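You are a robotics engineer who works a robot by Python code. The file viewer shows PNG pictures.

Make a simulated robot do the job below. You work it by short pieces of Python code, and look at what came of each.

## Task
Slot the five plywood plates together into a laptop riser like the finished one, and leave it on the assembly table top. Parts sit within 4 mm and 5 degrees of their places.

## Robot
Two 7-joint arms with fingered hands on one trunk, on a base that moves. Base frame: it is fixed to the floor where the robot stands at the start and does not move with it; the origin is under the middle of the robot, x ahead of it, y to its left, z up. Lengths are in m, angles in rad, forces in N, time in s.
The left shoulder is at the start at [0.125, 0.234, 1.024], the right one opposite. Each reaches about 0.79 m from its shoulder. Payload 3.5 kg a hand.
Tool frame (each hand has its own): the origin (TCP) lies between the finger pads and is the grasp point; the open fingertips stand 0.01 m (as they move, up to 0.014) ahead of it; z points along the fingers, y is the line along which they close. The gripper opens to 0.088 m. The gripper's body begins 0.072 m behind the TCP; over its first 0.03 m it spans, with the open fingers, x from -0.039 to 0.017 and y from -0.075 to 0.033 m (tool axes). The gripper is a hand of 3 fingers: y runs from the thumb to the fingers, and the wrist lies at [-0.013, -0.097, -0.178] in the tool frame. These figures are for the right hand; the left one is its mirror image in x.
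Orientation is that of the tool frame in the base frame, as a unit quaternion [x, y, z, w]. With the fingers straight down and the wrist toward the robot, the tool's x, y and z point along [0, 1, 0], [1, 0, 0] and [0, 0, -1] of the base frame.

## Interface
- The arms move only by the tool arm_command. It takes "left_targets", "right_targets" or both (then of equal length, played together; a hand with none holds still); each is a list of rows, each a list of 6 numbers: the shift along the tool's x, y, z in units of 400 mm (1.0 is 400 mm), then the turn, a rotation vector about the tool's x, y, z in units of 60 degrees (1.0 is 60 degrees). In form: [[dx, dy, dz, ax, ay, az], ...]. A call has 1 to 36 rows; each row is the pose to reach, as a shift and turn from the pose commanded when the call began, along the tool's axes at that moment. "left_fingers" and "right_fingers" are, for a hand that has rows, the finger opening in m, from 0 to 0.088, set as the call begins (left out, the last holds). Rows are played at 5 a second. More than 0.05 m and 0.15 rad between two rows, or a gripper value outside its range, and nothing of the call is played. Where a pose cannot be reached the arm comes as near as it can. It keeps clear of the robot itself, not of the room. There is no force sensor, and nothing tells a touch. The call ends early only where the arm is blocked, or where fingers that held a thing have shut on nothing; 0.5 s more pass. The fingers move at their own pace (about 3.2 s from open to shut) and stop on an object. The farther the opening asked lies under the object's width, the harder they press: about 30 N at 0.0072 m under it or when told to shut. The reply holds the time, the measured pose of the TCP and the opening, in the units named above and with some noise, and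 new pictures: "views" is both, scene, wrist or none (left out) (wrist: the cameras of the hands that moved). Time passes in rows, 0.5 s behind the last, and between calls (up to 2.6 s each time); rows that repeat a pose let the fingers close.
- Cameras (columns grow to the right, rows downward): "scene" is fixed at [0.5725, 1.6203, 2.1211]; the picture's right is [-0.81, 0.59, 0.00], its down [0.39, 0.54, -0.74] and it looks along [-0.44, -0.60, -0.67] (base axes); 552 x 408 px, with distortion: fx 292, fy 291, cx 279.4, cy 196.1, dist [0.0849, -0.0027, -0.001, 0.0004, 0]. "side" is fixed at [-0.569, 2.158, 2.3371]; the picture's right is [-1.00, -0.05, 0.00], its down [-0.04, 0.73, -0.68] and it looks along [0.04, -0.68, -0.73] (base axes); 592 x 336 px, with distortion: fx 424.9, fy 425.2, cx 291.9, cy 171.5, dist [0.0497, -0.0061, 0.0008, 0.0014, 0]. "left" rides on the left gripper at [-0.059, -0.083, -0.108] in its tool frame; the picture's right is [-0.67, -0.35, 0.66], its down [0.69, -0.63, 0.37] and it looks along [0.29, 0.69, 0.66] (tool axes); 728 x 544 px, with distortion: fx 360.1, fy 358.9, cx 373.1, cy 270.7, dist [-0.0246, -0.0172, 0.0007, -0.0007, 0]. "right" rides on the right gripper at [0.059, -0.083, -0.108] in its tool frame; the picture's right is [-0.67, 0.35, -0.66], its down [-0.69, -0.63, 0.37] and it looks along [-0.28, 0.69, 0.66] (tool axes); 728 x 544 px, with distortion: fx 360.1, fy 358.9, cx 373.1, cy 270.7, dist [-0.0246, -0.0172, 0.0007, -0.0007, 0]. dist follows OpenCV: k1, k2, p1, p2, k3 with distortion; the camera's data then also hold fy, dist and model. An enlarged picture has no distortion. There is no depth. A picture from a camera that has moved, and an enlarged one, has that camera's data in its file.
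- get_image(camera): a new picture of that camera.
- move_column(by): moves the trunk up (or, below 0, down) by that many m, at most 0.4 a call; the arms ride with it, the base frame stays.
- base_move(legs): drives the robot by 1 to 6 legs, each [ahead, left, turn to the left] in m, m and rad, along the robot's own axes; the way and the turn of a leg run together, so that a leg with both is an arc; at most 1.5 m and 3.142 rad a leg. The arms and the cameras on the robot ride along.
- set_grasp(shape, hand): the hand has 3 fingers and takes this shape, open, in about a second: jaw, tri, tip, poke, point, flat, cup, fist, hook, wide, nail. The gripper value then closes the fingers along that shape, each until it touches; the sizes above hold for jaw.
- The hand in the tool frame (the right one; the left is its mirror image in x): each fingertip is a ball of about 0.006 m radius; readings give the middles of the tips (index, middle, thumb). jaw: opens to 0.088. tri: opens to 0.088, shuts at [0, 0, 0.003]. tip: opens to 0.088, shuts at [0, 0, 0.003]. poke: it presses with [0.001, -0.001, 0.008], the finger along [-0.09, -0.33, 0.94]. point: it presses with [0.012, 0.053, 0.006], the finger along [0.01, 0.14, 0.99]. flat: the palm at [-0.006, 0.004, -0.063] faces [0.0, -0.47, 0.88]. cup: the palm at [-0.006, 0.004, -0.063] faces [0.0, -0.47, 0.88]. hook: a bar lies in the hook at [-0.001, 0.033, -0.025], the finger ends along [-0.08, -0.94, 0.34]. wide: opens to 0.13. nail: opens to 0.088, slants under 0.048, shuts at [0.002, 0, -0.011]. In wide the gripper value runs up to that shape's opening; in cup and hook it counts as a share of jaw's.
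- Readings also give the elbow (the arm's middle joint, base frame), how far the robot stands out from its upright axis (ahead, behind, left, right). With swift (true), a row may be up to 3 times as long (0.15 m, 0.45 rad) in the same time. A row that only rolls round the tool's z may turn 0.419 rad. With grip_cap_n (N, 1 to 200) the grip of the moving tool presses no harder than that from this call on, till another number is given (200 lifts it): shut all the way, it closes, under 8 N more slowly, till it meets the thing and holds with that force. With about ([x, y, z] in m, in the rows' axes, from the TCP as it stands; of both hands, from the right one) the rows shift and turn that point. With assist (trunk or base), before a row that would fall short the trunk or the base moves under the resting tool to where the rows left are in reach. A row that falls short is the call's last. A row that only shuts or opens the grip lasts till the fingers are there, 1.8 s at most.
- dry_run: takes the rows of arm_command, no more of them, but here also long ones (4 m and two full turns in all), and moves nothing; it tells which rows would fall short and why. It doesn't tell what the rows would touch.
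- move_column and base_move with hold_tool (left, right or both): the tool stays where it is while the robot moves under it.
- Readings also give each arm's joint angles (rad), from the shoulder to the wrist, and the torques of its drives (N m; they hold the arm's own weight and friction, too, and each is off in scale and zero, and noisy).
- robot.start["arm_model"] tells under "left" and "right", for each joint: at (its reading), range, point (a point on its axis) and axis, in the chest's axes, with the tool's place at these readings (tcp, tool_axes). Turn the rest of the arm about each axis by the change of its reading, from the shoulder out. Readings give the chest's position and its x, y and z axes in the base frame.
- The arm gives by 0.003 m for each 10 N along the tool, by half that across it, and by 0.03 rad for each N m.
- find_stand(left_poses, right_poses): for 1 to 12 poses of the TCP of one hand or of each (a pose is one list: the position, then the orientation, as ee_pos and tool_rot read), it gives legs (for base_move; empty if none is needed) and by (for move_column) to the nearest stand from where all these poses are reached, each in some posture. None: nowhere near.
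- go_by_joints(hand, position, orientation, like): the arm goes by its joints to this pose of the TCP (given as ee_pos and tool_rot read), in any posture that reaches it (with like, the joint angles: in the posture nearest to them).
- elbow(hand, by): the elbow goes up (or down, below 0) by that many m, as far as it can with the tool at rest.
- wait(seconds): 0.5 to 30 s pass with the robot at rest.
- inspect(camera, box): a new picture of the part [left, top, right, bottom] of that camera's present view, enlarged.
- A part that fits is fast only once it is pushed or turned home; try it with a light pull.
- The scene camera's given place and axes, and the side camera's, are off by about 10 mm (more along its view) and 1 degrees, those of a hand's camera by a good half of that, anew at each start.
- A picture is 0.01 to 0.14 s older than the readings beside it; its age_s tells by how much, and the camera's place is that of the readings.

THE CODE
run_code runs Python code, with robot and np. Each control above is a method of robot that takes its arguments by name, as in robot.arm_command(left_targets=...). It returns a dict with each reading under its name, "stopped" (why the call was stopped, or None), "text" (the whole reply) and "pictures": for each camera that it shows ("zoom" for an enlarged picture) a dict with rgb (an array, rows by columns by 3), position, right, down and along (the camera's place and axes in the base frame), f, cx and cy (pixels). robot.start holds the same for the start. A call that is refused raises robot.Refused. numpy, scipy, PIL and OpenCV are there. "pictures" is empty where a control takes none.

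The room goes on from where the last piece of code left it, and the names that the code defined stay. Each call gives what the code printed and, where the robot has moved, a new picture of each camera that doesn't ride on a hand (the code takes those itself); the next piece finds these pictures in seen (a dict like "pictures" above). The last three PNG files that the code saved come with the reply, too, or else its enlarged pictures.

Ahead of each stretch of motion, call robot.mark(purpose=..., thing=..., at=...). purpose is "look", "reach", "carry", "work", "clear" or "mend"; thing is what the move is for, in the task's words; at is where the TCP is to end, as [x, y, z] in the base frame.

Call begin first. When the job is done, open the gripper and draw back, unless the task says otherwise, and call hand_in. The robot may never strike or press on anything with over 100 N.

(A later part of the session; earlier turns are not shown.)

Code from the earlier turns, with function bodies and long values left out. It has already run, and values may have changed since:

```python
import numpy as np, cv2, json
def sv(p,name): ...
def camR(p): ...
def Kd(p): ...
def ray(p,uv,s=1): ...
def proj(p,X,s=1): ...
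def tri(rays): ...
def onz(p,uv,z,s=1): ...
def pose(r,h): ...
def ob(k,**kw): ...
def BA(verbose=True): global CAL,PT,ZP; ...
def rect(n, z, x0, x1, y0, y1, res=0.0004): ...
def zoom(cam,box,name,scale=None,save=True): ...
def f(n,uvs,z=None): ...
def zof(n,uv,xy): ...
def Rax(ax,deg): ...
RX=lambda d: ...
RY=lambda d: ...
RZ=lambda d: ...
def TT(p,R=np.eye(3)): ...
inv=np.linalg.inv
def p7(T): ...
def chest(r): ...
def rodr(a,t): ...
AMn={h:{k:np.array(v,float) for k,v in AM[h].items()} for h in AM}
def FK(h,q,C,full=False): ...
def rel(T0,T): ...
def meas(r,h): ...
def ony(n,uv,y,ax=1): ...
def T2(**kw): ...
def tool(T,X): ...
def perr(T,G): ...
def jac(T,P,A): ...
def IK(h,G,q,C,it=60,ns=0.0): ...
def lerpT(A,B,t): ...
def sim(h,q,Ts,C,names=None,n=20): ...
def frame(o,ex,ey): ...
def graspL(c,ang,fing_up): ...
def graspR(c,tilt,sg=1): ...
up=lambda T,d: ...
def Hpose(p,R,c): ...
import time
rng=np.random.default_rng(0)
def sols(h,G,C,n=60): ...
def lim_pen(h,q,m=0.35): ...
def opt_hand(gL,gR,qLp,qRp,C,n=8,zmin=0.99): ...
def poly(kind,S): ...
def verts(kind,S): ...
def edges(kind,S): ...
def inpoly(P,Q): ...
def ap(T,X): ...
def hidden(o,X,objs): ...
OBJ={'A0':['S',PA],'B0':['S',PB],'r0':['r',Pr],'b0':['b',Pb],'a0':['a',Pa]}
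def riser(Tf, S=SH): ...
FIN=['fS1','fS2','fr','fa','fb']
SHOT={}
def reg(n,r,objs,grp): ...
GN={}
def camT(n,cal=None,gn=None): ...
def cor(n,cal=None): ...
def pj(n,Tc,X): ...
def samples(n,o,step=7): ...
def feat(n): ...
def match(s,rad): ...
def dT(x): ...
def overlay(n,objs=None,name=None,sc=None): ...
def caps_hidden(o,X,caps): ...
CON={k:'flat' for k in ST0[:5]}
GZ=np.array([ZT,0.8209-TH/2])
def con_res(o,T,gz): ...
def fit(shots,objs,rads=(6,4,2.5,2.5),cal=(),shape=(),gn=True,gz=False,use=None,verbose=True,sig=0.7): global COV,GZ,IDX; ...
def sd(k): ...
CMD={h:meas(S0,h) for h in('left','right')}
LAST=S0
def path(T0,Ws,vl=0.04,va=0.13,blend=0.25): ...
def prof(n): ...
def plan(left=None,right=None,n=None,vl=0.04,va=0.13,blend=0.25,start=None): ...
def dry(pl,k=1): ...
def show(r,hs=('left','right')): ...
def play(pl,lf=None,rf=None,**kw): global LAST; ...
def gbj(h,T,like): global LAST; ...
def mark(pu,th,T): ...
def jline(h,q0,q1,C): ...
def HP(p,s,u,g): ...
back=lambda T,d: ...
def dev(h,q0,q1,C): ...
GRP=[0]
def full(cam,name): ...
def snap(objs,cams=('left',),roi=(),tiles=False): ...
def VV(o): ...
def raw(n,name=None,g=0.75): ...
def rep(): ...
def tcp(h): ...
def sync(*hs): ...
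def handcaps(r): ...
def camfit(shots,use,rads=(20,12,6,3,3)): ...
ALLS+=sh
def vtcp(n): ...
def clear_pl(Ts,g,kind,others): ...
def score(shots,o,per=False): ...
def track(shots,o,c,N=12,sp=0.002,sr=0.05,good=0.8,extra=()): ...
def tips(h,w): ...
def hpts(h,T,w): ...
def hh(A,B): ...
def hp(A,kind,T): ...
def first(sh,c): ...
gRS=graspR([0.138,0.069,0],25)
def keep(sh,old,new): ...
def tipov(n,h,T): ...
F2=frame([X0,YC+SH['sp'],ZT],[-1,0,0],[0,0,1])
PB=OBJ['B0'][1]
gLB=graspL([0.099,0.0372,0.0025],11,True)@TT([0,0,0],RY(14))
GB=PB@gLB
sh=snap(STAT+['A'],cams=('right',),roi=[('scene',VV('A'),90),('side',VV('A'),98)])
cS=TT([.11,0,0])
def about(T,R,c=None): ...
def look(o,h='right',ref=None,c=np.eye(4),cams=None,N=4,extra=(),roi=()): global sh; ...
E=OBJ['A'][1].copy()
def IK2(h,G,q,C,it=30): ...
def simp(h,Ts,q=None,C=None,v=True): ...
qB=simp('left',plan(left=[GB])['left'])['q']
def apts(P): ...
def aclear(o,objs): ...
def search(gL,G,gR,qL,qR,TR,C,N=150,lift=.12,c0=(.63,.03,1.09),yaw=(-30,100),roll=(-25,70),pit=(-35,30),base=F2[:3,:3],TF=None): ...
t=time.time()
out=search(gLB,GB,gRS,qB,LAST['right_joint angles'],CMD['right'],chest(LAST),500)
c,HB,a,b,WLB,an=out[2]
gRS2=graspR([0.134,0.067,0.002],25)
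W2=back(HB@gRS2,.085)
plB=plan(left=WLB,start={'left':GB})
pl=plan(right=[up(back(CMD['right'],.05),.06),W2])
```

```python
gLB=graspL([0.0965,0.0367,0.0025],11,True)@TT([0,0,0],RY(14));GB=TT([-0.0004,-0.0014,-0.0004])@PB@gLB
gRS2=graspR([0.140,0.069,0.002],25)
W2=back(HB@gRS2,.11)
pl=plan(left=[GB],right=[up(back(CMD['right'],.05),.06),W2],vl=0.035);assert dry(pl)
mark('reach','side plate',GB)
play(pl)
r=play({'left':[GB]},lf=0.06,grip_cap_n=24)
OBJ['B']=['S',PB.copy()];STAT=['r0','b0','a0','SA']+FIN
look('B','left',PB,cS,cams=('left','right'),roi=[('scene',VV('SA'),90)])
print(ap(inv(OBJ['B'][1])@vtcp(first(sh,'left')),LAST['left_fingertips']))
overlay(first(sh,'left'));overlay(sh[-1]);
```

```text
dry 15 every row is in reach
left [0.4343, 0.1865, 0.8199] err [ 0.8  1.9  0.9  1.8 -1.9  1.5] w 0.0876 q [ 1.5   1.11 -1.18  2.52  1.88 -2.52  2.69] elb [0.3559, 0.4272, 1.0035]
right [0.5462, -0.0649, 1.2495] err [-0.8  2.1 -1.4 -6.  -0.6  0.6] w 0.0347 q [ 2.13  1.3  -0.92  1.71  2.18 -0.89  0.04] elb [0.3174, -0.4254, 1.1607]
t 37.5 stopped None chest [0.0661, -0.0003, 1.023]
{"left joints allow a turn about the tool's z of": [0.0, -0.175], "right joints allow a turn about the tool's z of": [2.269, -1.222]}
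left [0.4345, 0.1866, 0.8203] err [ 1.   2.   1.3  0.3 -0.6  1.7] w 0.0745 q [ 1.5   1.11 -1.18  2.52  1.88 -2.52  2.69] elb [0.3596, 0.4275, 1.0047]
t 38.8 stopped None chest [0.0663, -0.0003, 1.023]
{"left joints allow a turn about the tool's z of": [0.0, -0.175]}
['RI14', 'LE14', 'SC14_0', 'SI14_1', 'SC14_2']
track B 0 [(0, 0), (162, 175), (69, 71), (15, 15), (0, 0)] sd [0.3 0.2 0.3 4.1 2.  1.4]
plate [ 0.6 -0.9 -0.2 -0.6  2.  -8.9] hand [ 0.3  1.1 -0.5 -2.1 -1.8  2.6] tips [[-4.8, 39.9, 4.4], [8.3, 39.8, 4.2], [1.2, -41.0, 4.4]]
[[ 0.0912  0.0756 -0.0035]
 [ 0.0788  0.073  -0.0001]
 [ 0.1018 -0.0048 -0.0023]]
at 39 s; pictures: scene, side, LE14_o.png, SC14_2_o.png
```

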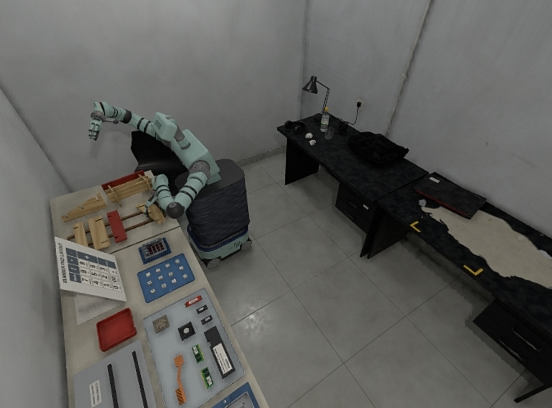

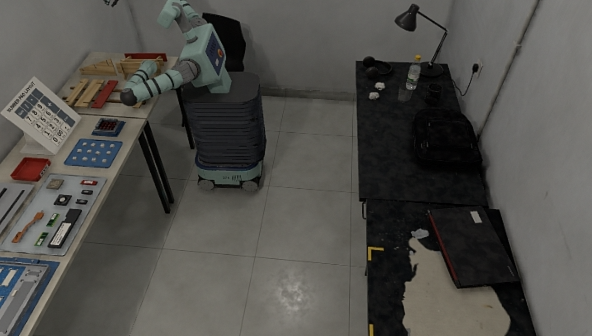

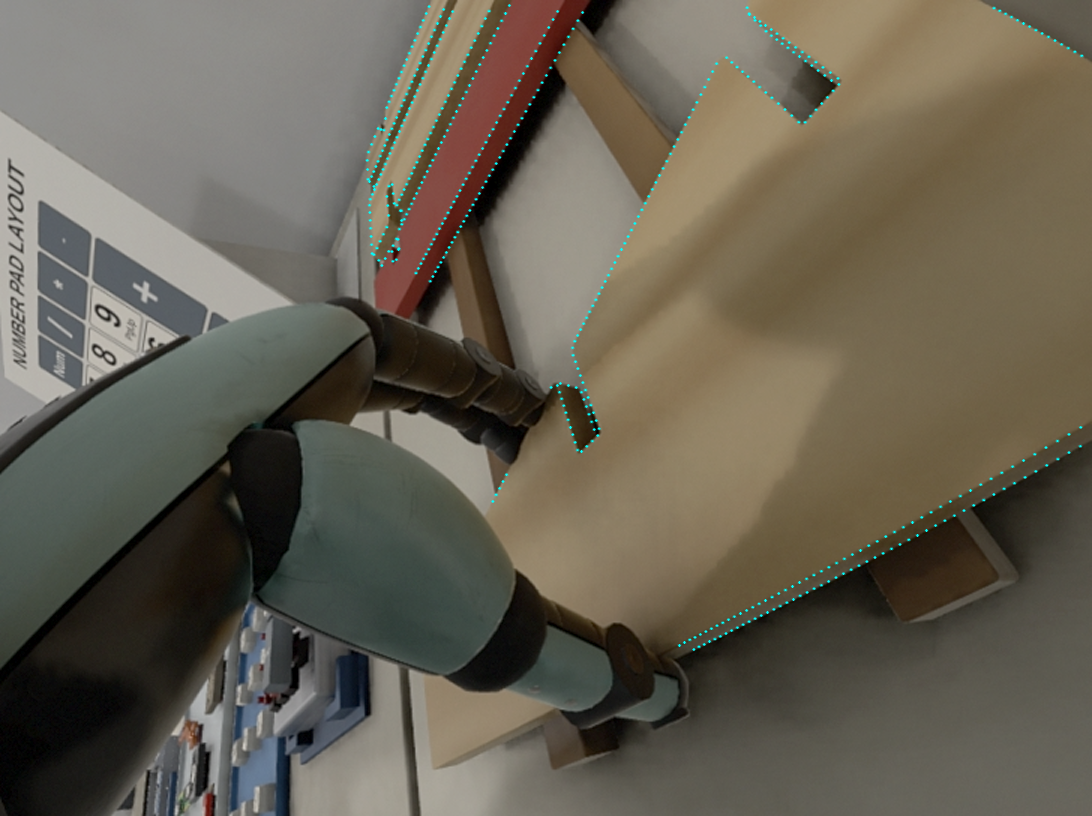

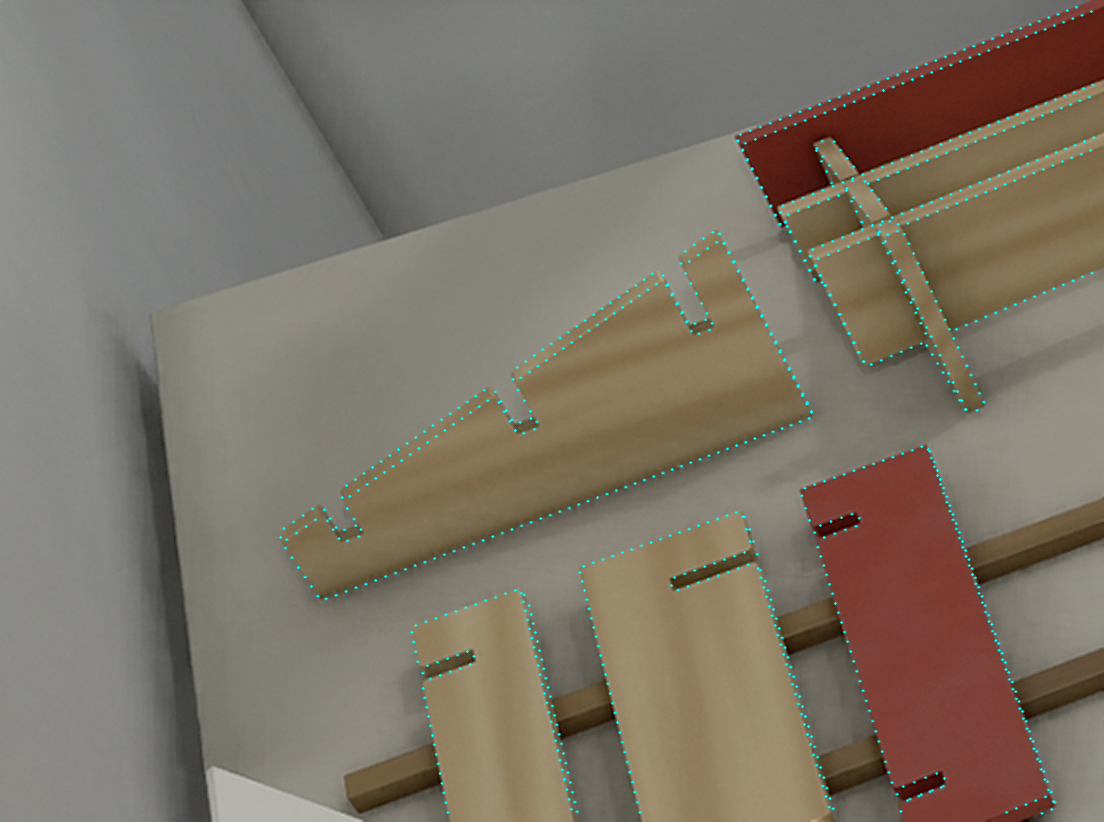

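```python
ALLS.append(sh[-1]);SHOT[sh[-1]]['objs']=list(STAT)
gL=inv(OBJ['B'][1])@CMD['left']
pl=plan(left=[up(GB,.12)]+WLB[1:],vl=0.036,va=0.12);assert dry(pl);o=simp('left',pl['left']);print(aclear(o,FIN+['SA']))
mark('carry','side plate',WLB[-1])
play(pl)
OBJ['B']=['S',CMD['left']@inv(gL)];E=OBJ['B'][1].copy()
look('B','left',E,gL,cams=('left','right'),N=8)
print(ap(inv(OBJ['B'][1])@vtcp(first(sh,'left')),LAST['left_fingertips']),(perr(CMD['right'],vtcp(first(sh,'right')))*1000).round(1))
overlay(first(sh,'right'));overlay(first(sh,'scene'));
```

```text
dry 24 every row is in reach
l 24 [ 1.76  0.16  0.52  1.    1.83 -1.99 -0.12] {'err': 0.0, 'step': 0.214, 'ez': 0.954, 'wz': 1.006, 'marg': 0.558, 'q6': 1.979} [0.42 0.18 1.  ] [0.64 0.19 1.19]
0.06899131582755336
left [0.4351, 0.1855, 0.8887] err [-213.6  189.1 -259.4  799.8  596.8 1600.1] w 0.04 q [ 1.62  1.15 -1.    2.52  2.25 -2.68  2.77] elb [0.3566, 0.4291, 1.0411]
t 39.8 stopped stopped in row 3 (left hand): the held thing left the tool; the commanded pose is now the measured one chest [0.0648, -0.0001, 1.0219]
{"left joints allow a turn about the tool's z of": [2.269, -0.175], 'stopped in row 3 (left hand)': 'the held thing left the tool; the commanded pose is now the measured one'}
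time_s: 39.8
left_ee_pos: [0.4351, 0.1855, 0.8887]
left_tool_rot: [0.65, 0.75, 0.081, -0.091]
left_grip_width: 0.04
left_shape: jaw
left_fingertips: [[-0.0051, 0.0287, 0.0033], [0.0086, 0.03, 0.0042], [-0.0005, -0.0277, 0.0033]]
left_joint angles: [1.616, 1.15, -1.005, 2.515, 2.251, -2.676, 2.768]
left_joint torques: [10.74, 4.43, 3.5, -1.24, -0.25, -0.14, -0.09]
left_elbow: [0.3566, 0.4291, 1.0411]
right_ee_pos: [0.5466, -0.0672, 1.2485]
right_tool_rot: [0.168, 0.909, 0.301, 0.232]
right_grip_width: 0.0347
right_shape: jaw
right_fingertips: [[0.0051, 0.0235, 0.0033], [-0.0099, 0.0234, 0.0033], [0.0001, -0.0233, 0.002]]
right_joint angles: [2.122, 1.3, -0.923, 1.712, 2.183, -0.885, 0.031]
right_joint torques: [12.41, 0.66, 6.57, -2.92, 0.02, 0.3, 0.09]
right_elbow: [0.3185, -0.4279, 1.1591]
left joints allow a turn about the tool's z of: [2.269, -0.175]
trunk travel left (down, up): [-0.111, 0.343]
robot x, y, heading: [0.0025, -0.002, -0.001]
stands out: [0.568, 0.24, 0.492, 0.502]
chest position: [0.0648, -0.0001, 1.0219]
chest axes: [[0.9516, 0.0001, -0.3074], [0.0, 1.0, 0.0005], [0.3074, -0.0005, 0.9516]]
stopped in row 3 (left hand): the held thing left the tool; the commanded pose is now the measured one
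Traceback (most recent call last):
  File "code50", line 6, in <module>
    play(pl)
    ~~~~^^^^
  File "code21", line 48, in play
    raise RuntimeError('stopped')
RuntimeError: stopped
at 40 s; pictures: scene, side
```

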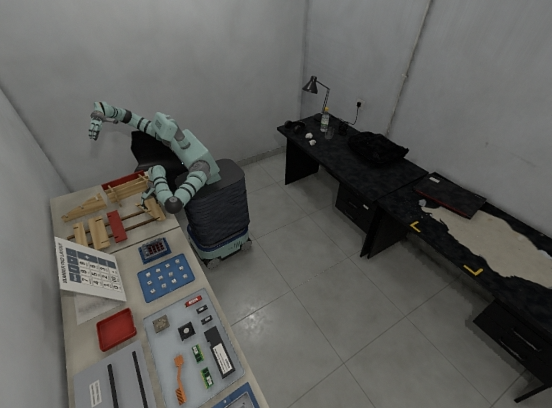

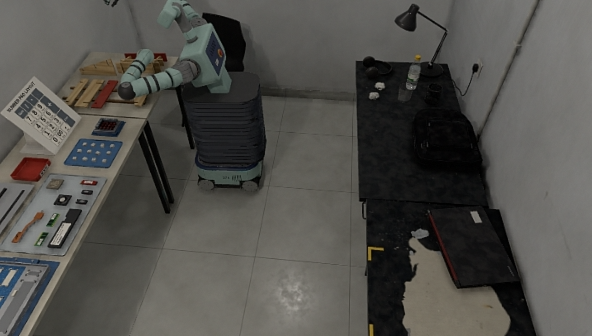

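```python
OBJ['B']=['S',PB.copy()]
look('B','left',PB,cS,N=8)
overlay(first(sh,'left'));overlay(first(sh,'scene'));
```

```text
['LE15', 'SC15_0', 'SI15_1']
track B 1 [(229, 267), (90, 92), (35, 35)] sd [0.3 0.2 0.3 5.2 2.5 1.1]
plate [ -4.8 -18.9   0.1  -0.9   2.8  16.5] hand [-0.9  0.6 -2.4 -0.7  2.1  3.9] tips [[-5.1, 28.7, 3.3], [8.6, 30.0, 4.2], [-0.5, -27.7, 3.3]]
at 40 s; pictures: LE15_o.png, SC15_0_o.png
```

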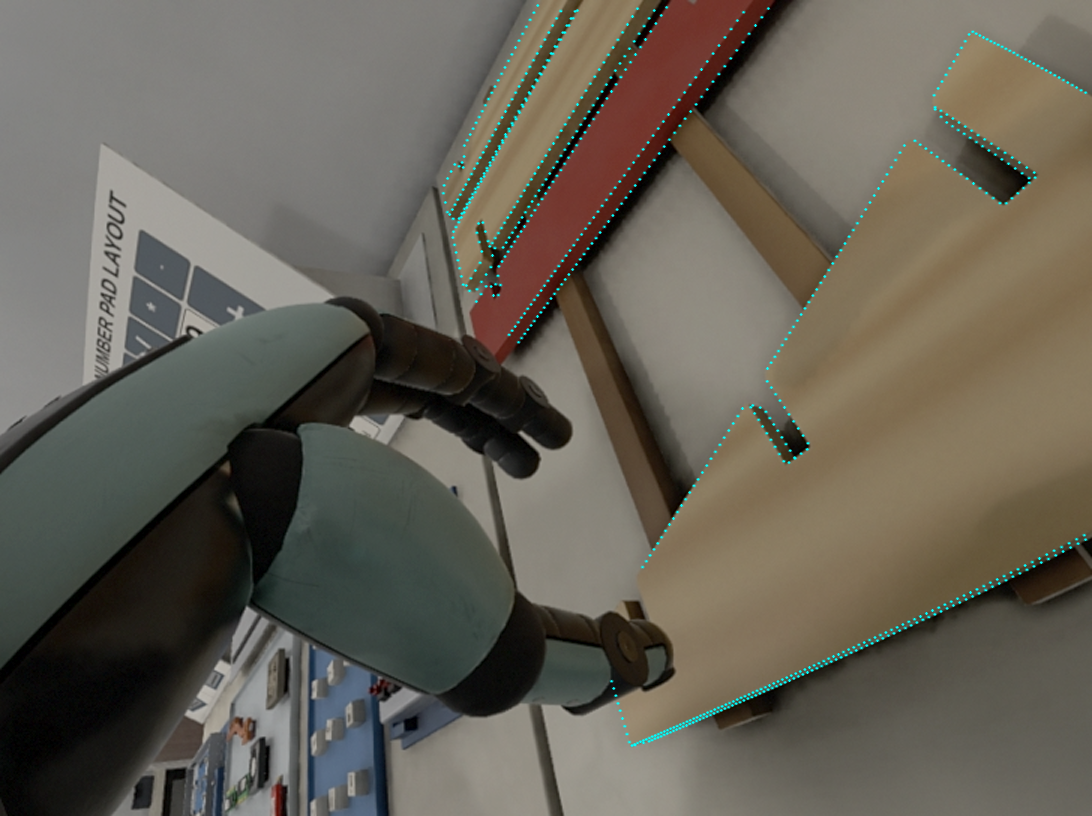

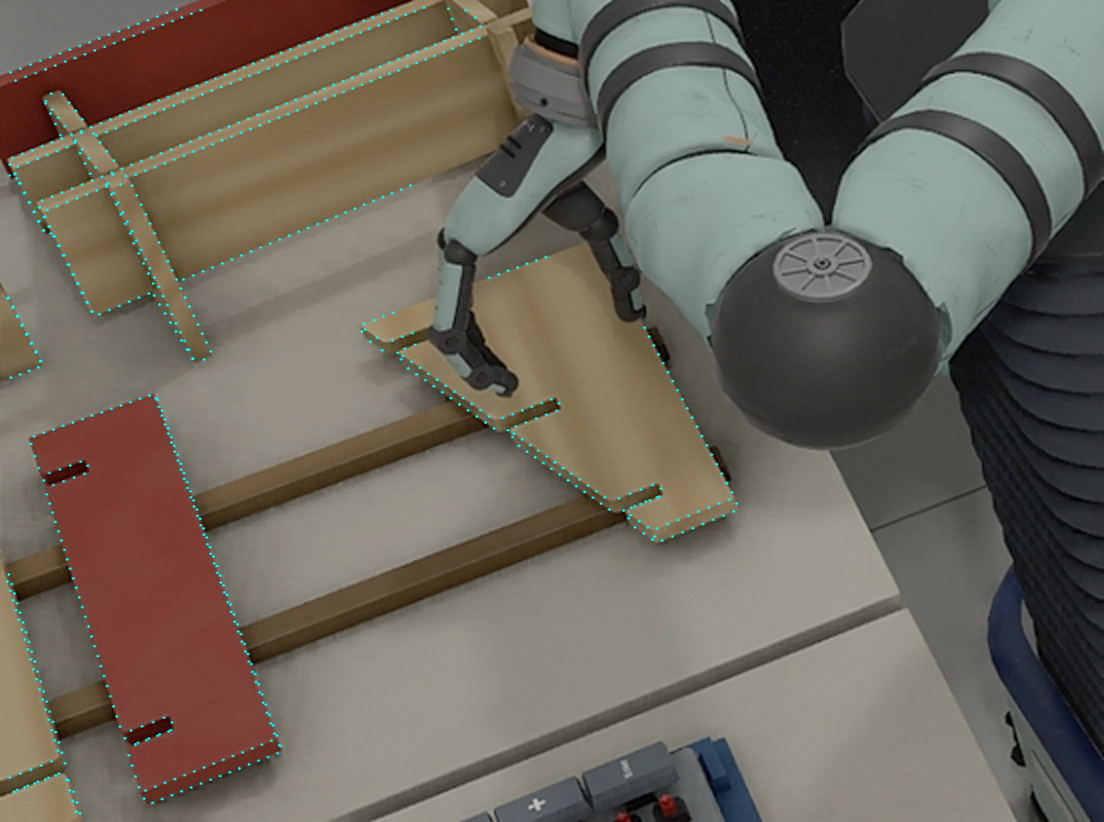

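```python
CON['B']='flat';fit(sh,['B'],verbose=False);del CON['B'];PB2=OBJ['B'][1].copy()
CMD['left']=vtcp('LE15')
print('batten s',ap(inv(PB2),[onz(cor('LE15'),uv,GZ[1]-.0045,1.5) for uv in[(700,111),(831,256),(671,146),(803,302)]]))
gLB=graspL([0.1305,0.0435,0.0035],4,True)@TT([0,0,0],RY(3));GB=PB2@gLB
print(ap(gLB,tips('left',.085)));assert dry(plan(left=[up(GB,.035),GB]));simp('left',plan(left=[up(GB,.035),GB])['left'])
mark('mend','side plate',GB)
LAST=robot.set_grasp(shape='wide',hand='left');print(LAST['left_fingertips'],LAST['left_grip_width'])
r=play(plan(left=[up(GB,.035),GB],vl=0.018),lf=0.104)
look('B','left',PB2,cS)
print(ap(inv(PB2)@vtcp(first(sh,'left')),LAST['left_fingertips']))
overlay(first(sh,'left'));
```

```text
batten s [[ 0.1549  0.2124 -0.0045]
 [ 0.1526  0.1042 -0.0045]
 [ 0.136   0.2142 -0.0045]
 [ 0.1368  0.0983 -0.0045]]
[[ 0.1319  0.0922  0.0002]
 [ 0.118   0.0912  0.001 ]
 [ 0.1337 -0.0049  0.0005]]
dry 4 every row is in reach
l 4 [ 1.14  0.87 -0.78  2.49  1.8  -2.67  2.56] {'err': 0.0, 'step': 0.164, 'ez': 0.9, 'wz': 0.999, 'marg': 0.02, 'q6': 2.651} [0.34 0.4  0.9 ] [0.34 0.13 1.  ]
[[-0.0049, 0.069, -0.0116], [0.0096, 0.0695, -0.0104], [0.0013, -0.0702, -0.0104]] 0.1284
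left [0.4344, 0.1331, 0.8216] err [-0.2 -0.4  1.2 -1.4 -3.8 -4.2] w 0.1045 q [ 1.24  0.94 -0.87  2.52  1.77 -2.55  2.56] elb [0.3515, 0.4109, 0.9269]
t 43.1 stopped None chest [0.0673, -0.0014, 1.0214]
{"left joints allow a turn about the tool's z of": [2.793, -0.175]}
['LE16', 'SC16_0', 'SI16_1']
track B 0 [(186, 198), (72, 75), (0, 0)] sd [0.3 0.2 0.3 4.7 2.7 1.5]
plate [-0.1 -0.2  0.4 -1.8  6.  -0.2] hand [-0.5 -0.4  0.3 -0.7 -1.6 -2.2] tips [[-4.3, 57.7, -2.7], [9.8, 58.3, -0.9], [-0.7, -58.1, -3.1]]
[[ 0.1314  0.1009  0.0064]
 [ 0.1173  0.1005  0.0053]
 [ 0.1357 -0.0149  0.0068]]
at 43 s; pictures: scene, side, LE16_o.png
```

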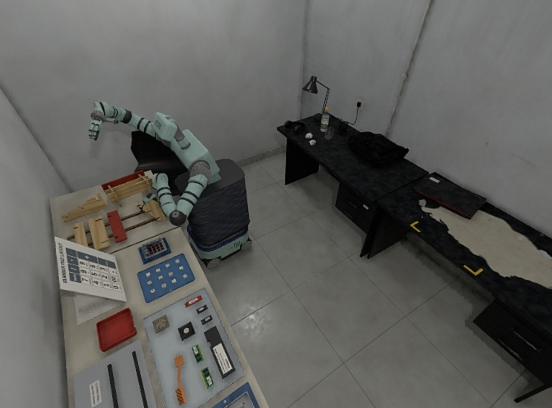

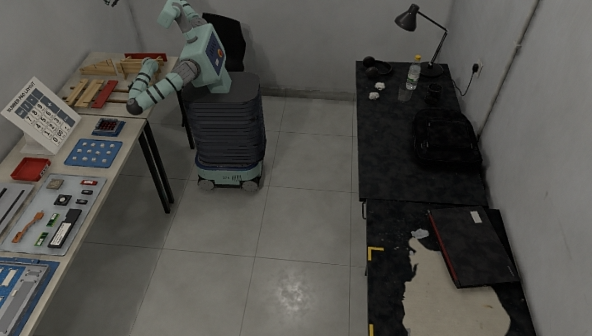

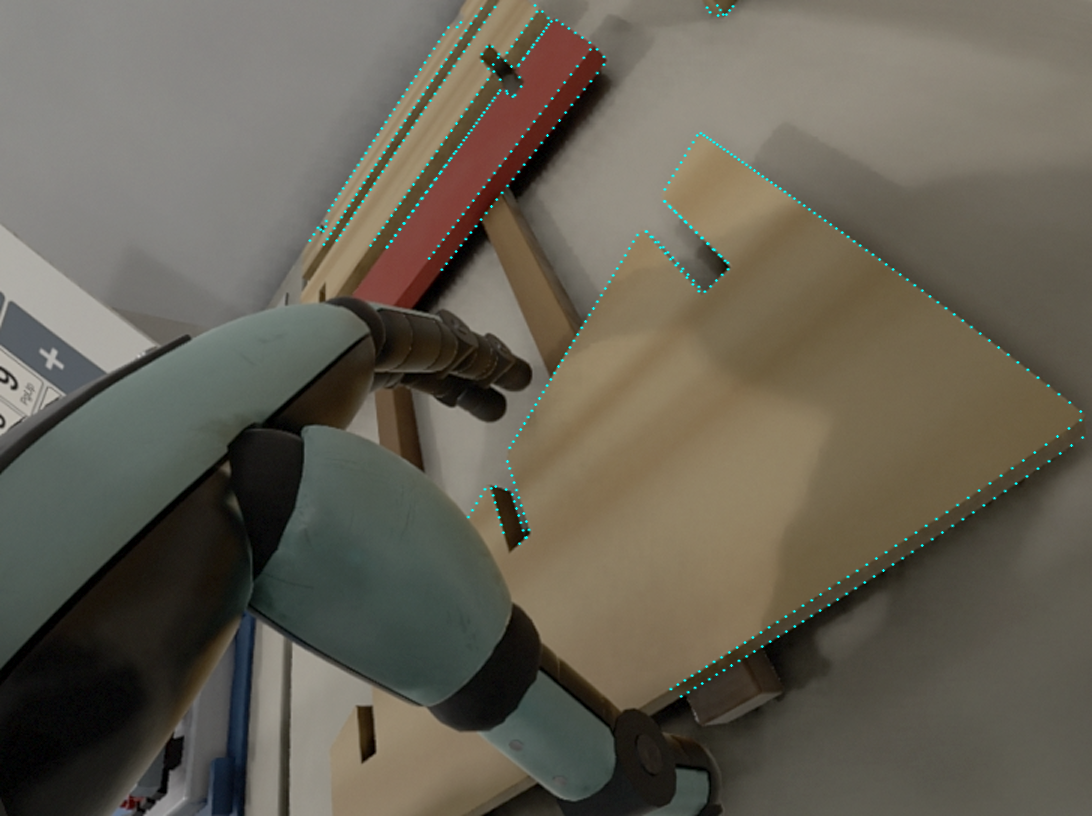

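```python
gLB=graspL([0.1305,0.0440,0.0026],2.7,True)@TT([0,0,0],RY(3));GB=PB2@gLB
r=play({'left':[GB]*6},lf=0.073,grip_cap_n=20)
look('B','left',PB2,cS)
print(ap(inv(OBJ['B'][1])@vtcp(first(sh,'left')),LAST['left_fingertips']))
overlay(first(sh,'left'));
```

```text
left [0.4357, 0.1322, 0.8232] err [ 0.6 -1.3  3.7 -1.5  5.2  1.8] w 0.0813 q [ 1.24  0.95 -0.88  2.51  1.74 -2.5   2.5 ] elb [0.3528, 0.4123, 0.9311]
t 44.6 stopped None chest [0.0662, 0.0, 1.0233]
{"left joints allow a turn about the tool's z of": [2.793, -0.175]}
['LE17', 'SC17_0', 'SI17_1']
track B 0 [(169, 178), (64, 65), (0, 0)] sd [0.3 0.2 0.3 5.2 2.7 1.5]
plate [ -1.1   0.1   0.5  -1.1   1.4 -16.8] hand [-0.5 -0.8  1.2 -3.4  4.   1.9] tips [[-6.2, 46.2, 3.0], [8.4, 42.4, 3.6], [1.4, -48.5, 1.5]]
[[ 0.1336  0.0915 -0.    ]
 [ 0.1193  0.0868  0.0001]
 [ 0.1324 -0.0035  0.0021]]
at 45 s; pictures: scene, side, LE17_o.png
```

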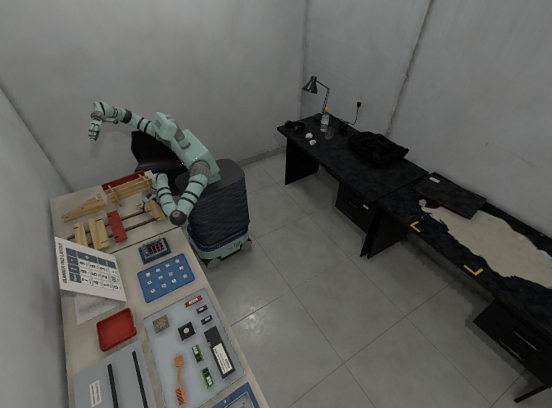

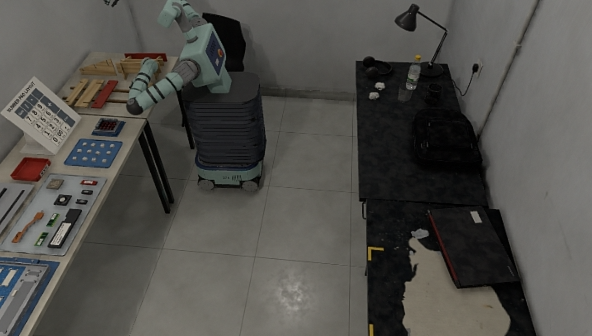

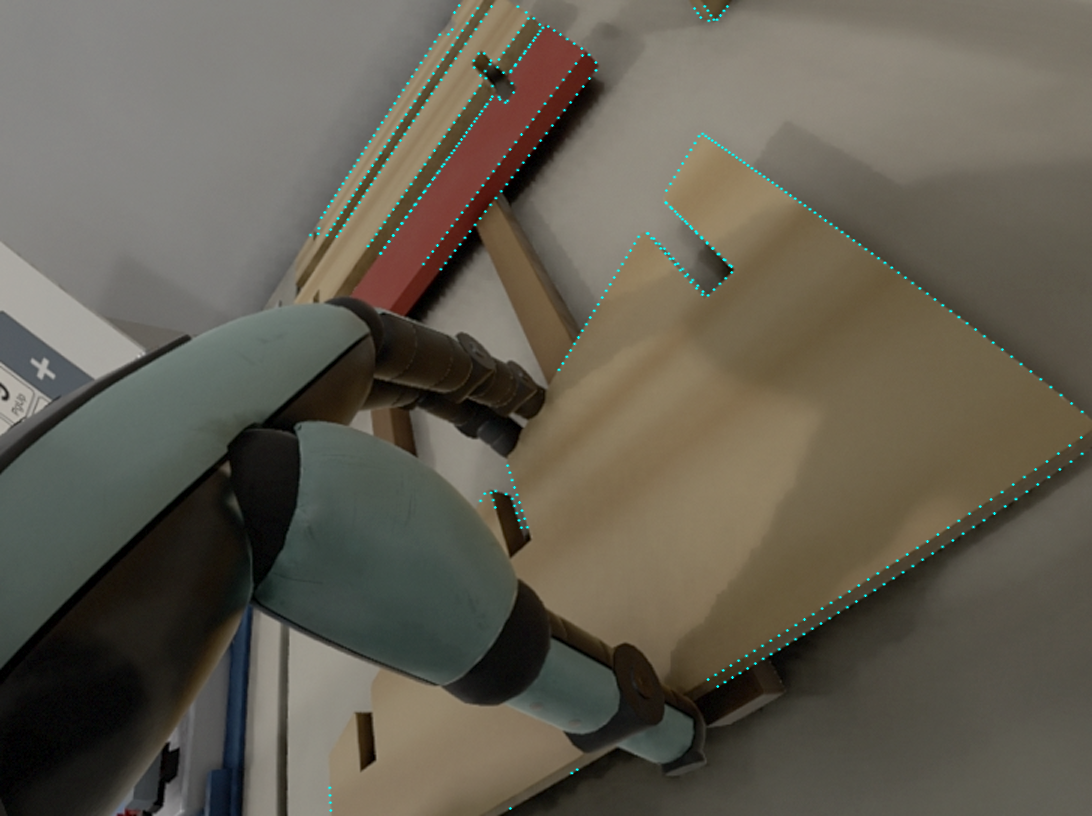

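```python
gL=inv(OBJ['B'][1])@CMD['left']
mark('carry','side plate',WLB[-1])
play(plan(left=[up(GB,.016)],n=4))
OBJ['B']=['S',CMD['left']@inv(gL)];E=OBJ['B'][1].copy()
look('B','left',E,gL)
print(ap(inv(OBJ['B'][1])@vtcp(first(sh,'left')),LAST['left_fingertips']))
gL=inv(OBJ['B'][1])@CMD['left']
for s,h,tl in((.16,.075,25),(.16,.075,35),(.165,.078,25),(.165,.078,35),(.168,.08,30)):
    g=graspR([s,h,0.002],tl);print(s,h,tl,[[int(1000*hh(hpts('left',gL,wl),hpts('right',back(g,d),wr))) for d in(.04,.02,0)] for wl,wr in((.083,.034),(.1,.005))],int(1000*hp(hpts('right',g,.034),'S',np.eye(4))))
overlay(first(sh,'left'));
```

```text
left [0.4356, 0.1327, 0.8363] err [ 0.5 -0.8  0.8 -1.5 -0.5  1.6] w 0.072 q [ 1.27  0.95 -0.84  2.52  1.84 -2.56  2.55] elb [0.3573, 0.4127, 0.9398]
t 45.7 stopped stopped in row 4 (left hand): the held thing left the tool; the commanded pose is now the measured one chest [0.067, 0.0001, 1.0218]
{"left joints allow a turn about the tool's z of": [2.618, -0.175], 'stopped in row 4 (left hand)': 'the held thing left the tool; the commanded pose is now the measured one'}
time_s: 45.7
left_ee_pos: [0.4356, 0.1327, 0.8363]
left_tool_rot: [0.701, 0.713, 0.018, -0.018]
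left_grip_width: 0.072
left_shape: wide
left_fingertips: [[-0.0053, 0.0415, 0.003], [0.009, 0.0409, 0.0041], [0.0004, -0.0394, 0.0029]]
left_joint angles: [1.272, 0.953, -0.843, 2.522, 1.836, -2.557, 2.55]
left_joint torques: [10.37, 4.39, 3.47, 0.34, -0.29, -0.17, -0.02]
left_elbow: [0.3573, 0.4127, 0.9398]
right_ee_pos: [0.5471, -0.0656, 1.25]
right_tool_rot: [0.169, 0.909, 0.301, 0.232]
right_grip_width: 0.0347
right_shape: jaw
right_fingertips: [[0.0051, 0.0235, 0.0033], [-0.0099, 0.0234, 0.0033], [0.0001, -0.0233, 0.002]]
right_joint angles: [2.122, 1.3, -0.923, 1.714, 2.183, -0.885, 0.031]
right_joint torques: [11.88, 1.6, 6.67, -2.41, -0.07, 0.4, 0.1]
right_elbow: [0.3185, -0.4279, 1.1591]
left joints allow a turn about the tool's z of: [2.618, -0.175]
trunk travel left (down, up): [-0.111, 0.343]
robot x, y, heading: [0.0025, -0.002, -0.001]
stands out: [0.569, 0.239, 0.48, 0.501]
chest position: [0.067, 0.0001, 1.0218]
chest axes: [[0.9514, 0.0001, -0.3081], [0.0, 1.0, 0.0002], [0.3081, -0.0002, 0.9514]]
stopped in row 4 (left hand): the held thing left the tool; the commanded pose is now the measured one
Traceback (most recent call last):
  File "code54", line 4, in <module>
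    play(plan(left=[up(GB,.016)],n=4))
    ~~~~^^^^^^^^^^^^^^^^^^^^^^^^^^^^^^
  File "code21", line 48, in play
    raise RuntimeError('stopped')
RuntimeError: stopped
at 46 s; pictures: scene, side
```

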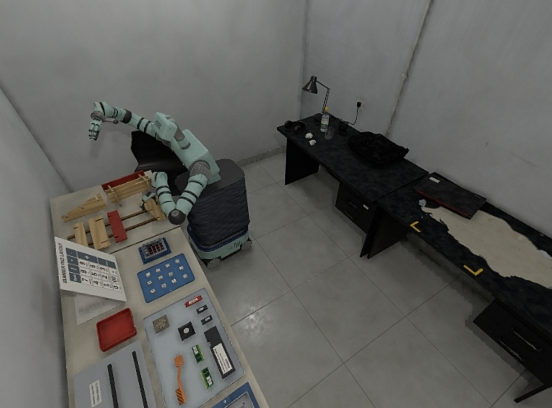

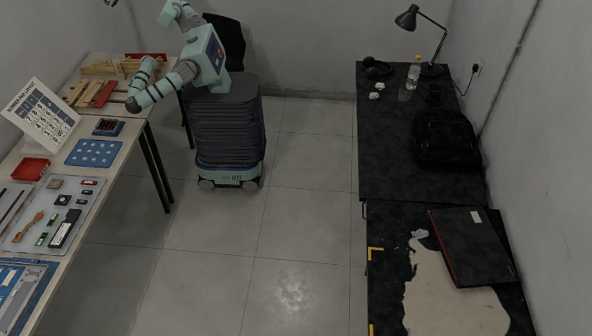

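```python
look('B','left',PB2,cS,N=8)
print(ap(inv(OBJ['B'][1])@vtcp(first(sh,'left')),LAST['left_fingertips']))
overlay(first(sh,'left'));overlay(first(sh,'scene'));
```

```text
['LE18', 'SC18_0', 'SI18_1']
track B 1 [(157, 208), (54, 71), (0, 0)] sd [0.3 0.2 0.3 7.2 3.4 1.7]
plate [ -8.5   1.1   1.   -5.1   6.8 -89.9] hand [-0.4  0.5 -1.4  1.   2.  -0.3] tips [[-5.3, 41.5, 3.0], [9.0, 40.9, 4.1], [0.4, -39.4, 2.9]]
[[0.1263 0.0961 0.0142]
 [0.1121 0.0935 0.0139]
 [0.1318 0.0152 0.0141]]
at 46 s; pictures: LE18_o.png, SC18_0_o.png
```

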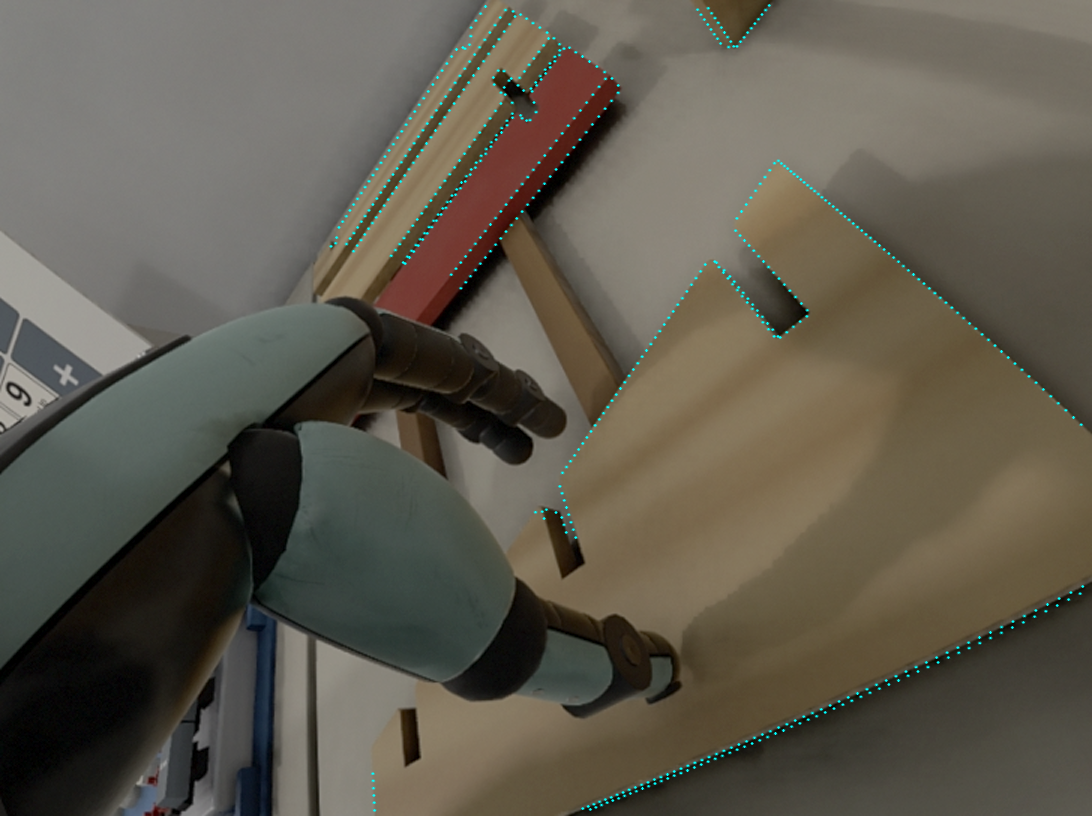

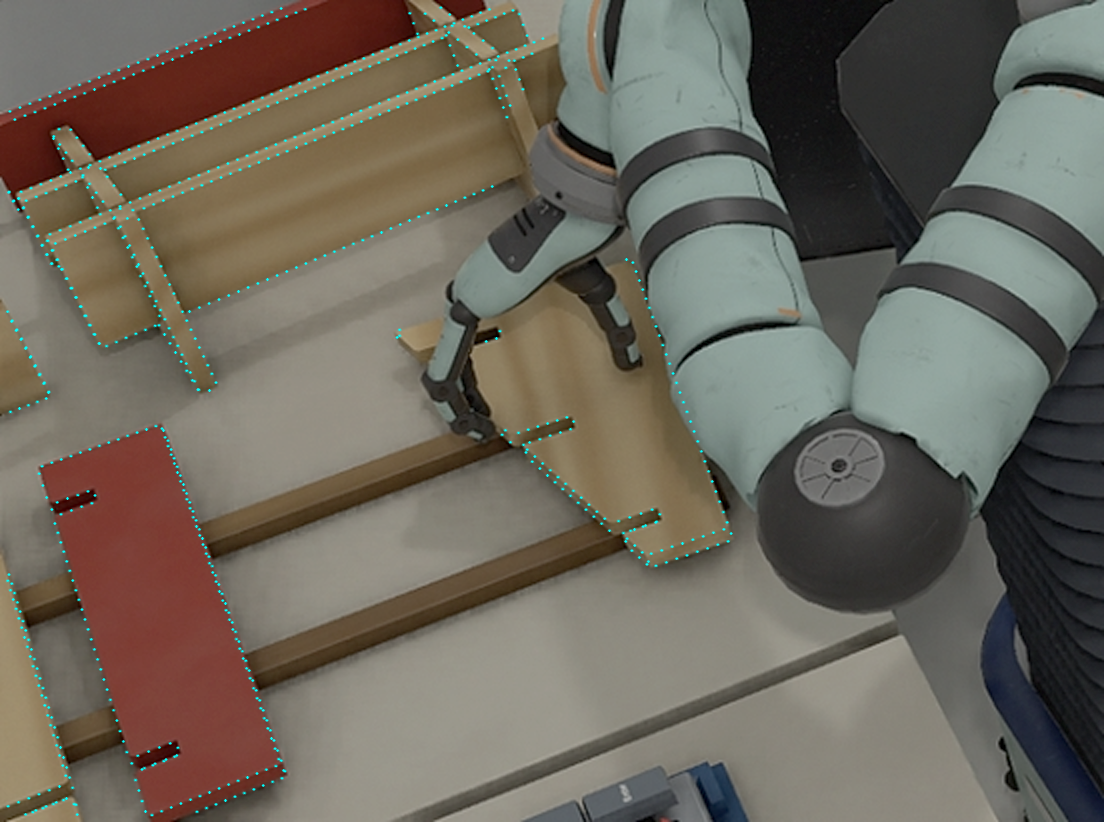

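```python
CON['B']='flat';fit(sh,['B'],rads=(10,6,4,2.5,2.5));del CON['B'];PB3=OBJ['B'][1].copy();print(score(sh,'B',True),PB3[:3])
CMD['left']=vtcp('LE18')
gLB=graspL([0.1005,0.0372,-0.0008],12,True)@TT([0,0,0],RX(-4)@RY(2));GB=PB3@gLB
print(ap(gLB,tips('left',.069)),ap(GB,tips('left',.088)))
Cb=TT([-0.06,0,0])@chest(LAST)
Wb=TT([0.06,0,0.045])@GB
pl=plan(left=[up(CMD['left'],.025),Wb],vl=0.025);dry(pl);o=simp('left',pl['left'])
o=simp('left',plan(left=[GB],start={'left':up(GB,.045)})['left'],o['q'],Cb)
```

```text
LE18:442/0.40 SC18_0:502/0.23 SI18_1:254/0.40
[(146, 220), (55, 71), (0, 0)] [[-0.1179  0.993  -0.0002  0.3965]
 [-0.993  -0.1179  0.0001  0.2653]
 [ 0.0001  0.0002  1.      0.8169]]
[[ 0.0968  0.078  -0.0011]
 [ 0.0832  0.075  -0.0007]
 [ 0.1088 -0.0021 -0.0066]] [[0.472  0.1608 0.8165]
 [0.4707 0.1747 0.8169]
 [0.3722 0.1567 0.8096]]
dry 6 every row is in reach
l 6 [ 1.18  0.97 -0.65  2.41  1.73 -2.52  2.35] {'err': 0.0, 'step': 0.078, 'ez': 0.927, 'wz': 1.019, 'marg': 0.098, 'q6': 2.52} [0.34 0.42 0.93] [0.37 0.16 1.03]
l 2 [ 1.    0.88 -0.64  2.4   1.49 -2.46  2.21] {'err': 0.0, 'step': 0.138, 'ez': 0.876, 'wz': 0.987, 'marg': 0.112, 'q6': 2.462} [0.26 0.42 0.88] [0.31 0.16 0.99]
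at 46 s; pictures: scene, side
```

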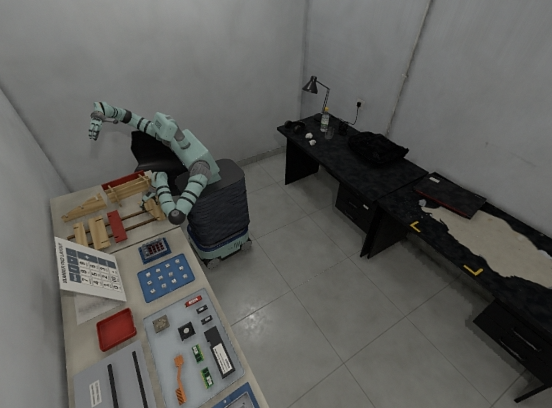

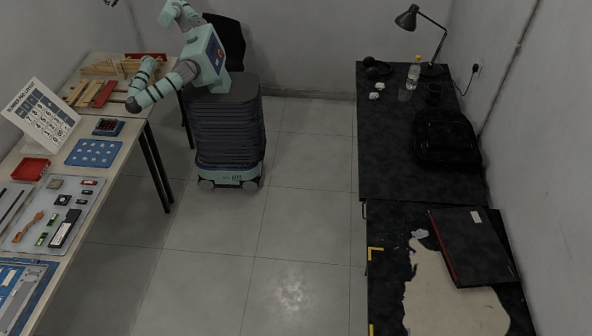

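```python
mark('mend','side plate',GB)
play(pl,lf=0.094)
def bmove(dx,dy=0.0,**kw):
    global LAST
    b0=LAST['robot x, y, heading'];LAST=r=robot.base_move(legs=[[dx,dy,0.0]],**kw);b1=r['robot x, y, heading']
    D=TT([b1[0],b1[1],0],RZ(np.degrees(b1[2])))@inv(TT([b0[0],b0[1],0],RZ(np.degrees(b0[2]))))
    for h in CMD:
        if kw.get('hold_tool') not in(h,'both'): CMD[h]=D@CMD[h]
    print(b0,b1);show(r)
bmove(-0.06)
LAST=robot.elbow(hand='left',by=0.13);show(LAST,['left'])
look('B','left',PB3,cS,N=8,roi=[('left',VV('B'),120)])
print(GN[(GRP[0],'left')]*1000)
overlay(first(sh,'left'));overlay(first(sh,'scene'));
```

```text
left [0.4817, 0.1608, 0.8632] err [ 0.1 -0.3  2.1  0.3 -1.   0.9] w 0.0953 q [ 1.25  1.03 -0.72  2.43  1.73 -2.44  2.36] elb [0.3443, 0.4312, 0.9506]
t 47.3 stopped None chest [0.067, 0.0001, 1.0216]
{"left joints allow a turn about the tool's z of": [2.618, -0.349]}
[0.0025, -0.002, -0.001] [-0.059, -0.0019, -0.0]
left [0.4211, 0.1615, 0.862] err [ 1.1 -0.2  0.9  1.6  0.5 -0.1] w 0.0953 q [ 1.25  1.03 -0.72  2.43  1.73 -2.44  2.36] elb [0.2835, 0.4309, 0.9514]
right [0.4862, -0.0661, 1.25] err [ 0.7  0.2 -0.9 -6.4 -1.2  1.4] w 0.0347 q [ 2.12  1.3  -0.92  1.71  2.18 -0.88  0.03] elb [0.2565, -0.4306, 1.1581]
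t 48.9 stopped None chest [0.0061, -0.0006, 1.0224]
left [0.4211, 0.1601, 0.8633] err [ 1.1 -1.6  2.2  3.2 -3.7 -0.1] w 0.0953 q [ 1.78  1.26 -1.35  2.45  1.53 -1.88  2.33] elb [0.2808, 0.4417, 1.0781]
t 50.1 stopped None chest [0.0043, -0.0007, 1.0235]
['LE19', 'SC19_0', 'SI19_1', 'LE19_2']
track B 0 [(185, 187), (65, 71), (39, 39), (238, 241)] sd [0.2 0.2 0.2 3.3 2.  1.1]
plate [ 0.   0.2  0.2  0.3  1.4 -1.8] hand [ 0.6 -1.2  0.6  2.5 -3.5  2.3] tips [[-5.0, 51.9, -0.4], [8.3, 52.7, 2.3], [0.2, -53.2, -0.2]]
[ 0.9768  0.7251  0.392  -0.175   0.9193 -0.5971]
at 50 s; pictures: scene, side, LE19_o.png, SC19_0_o.png
```

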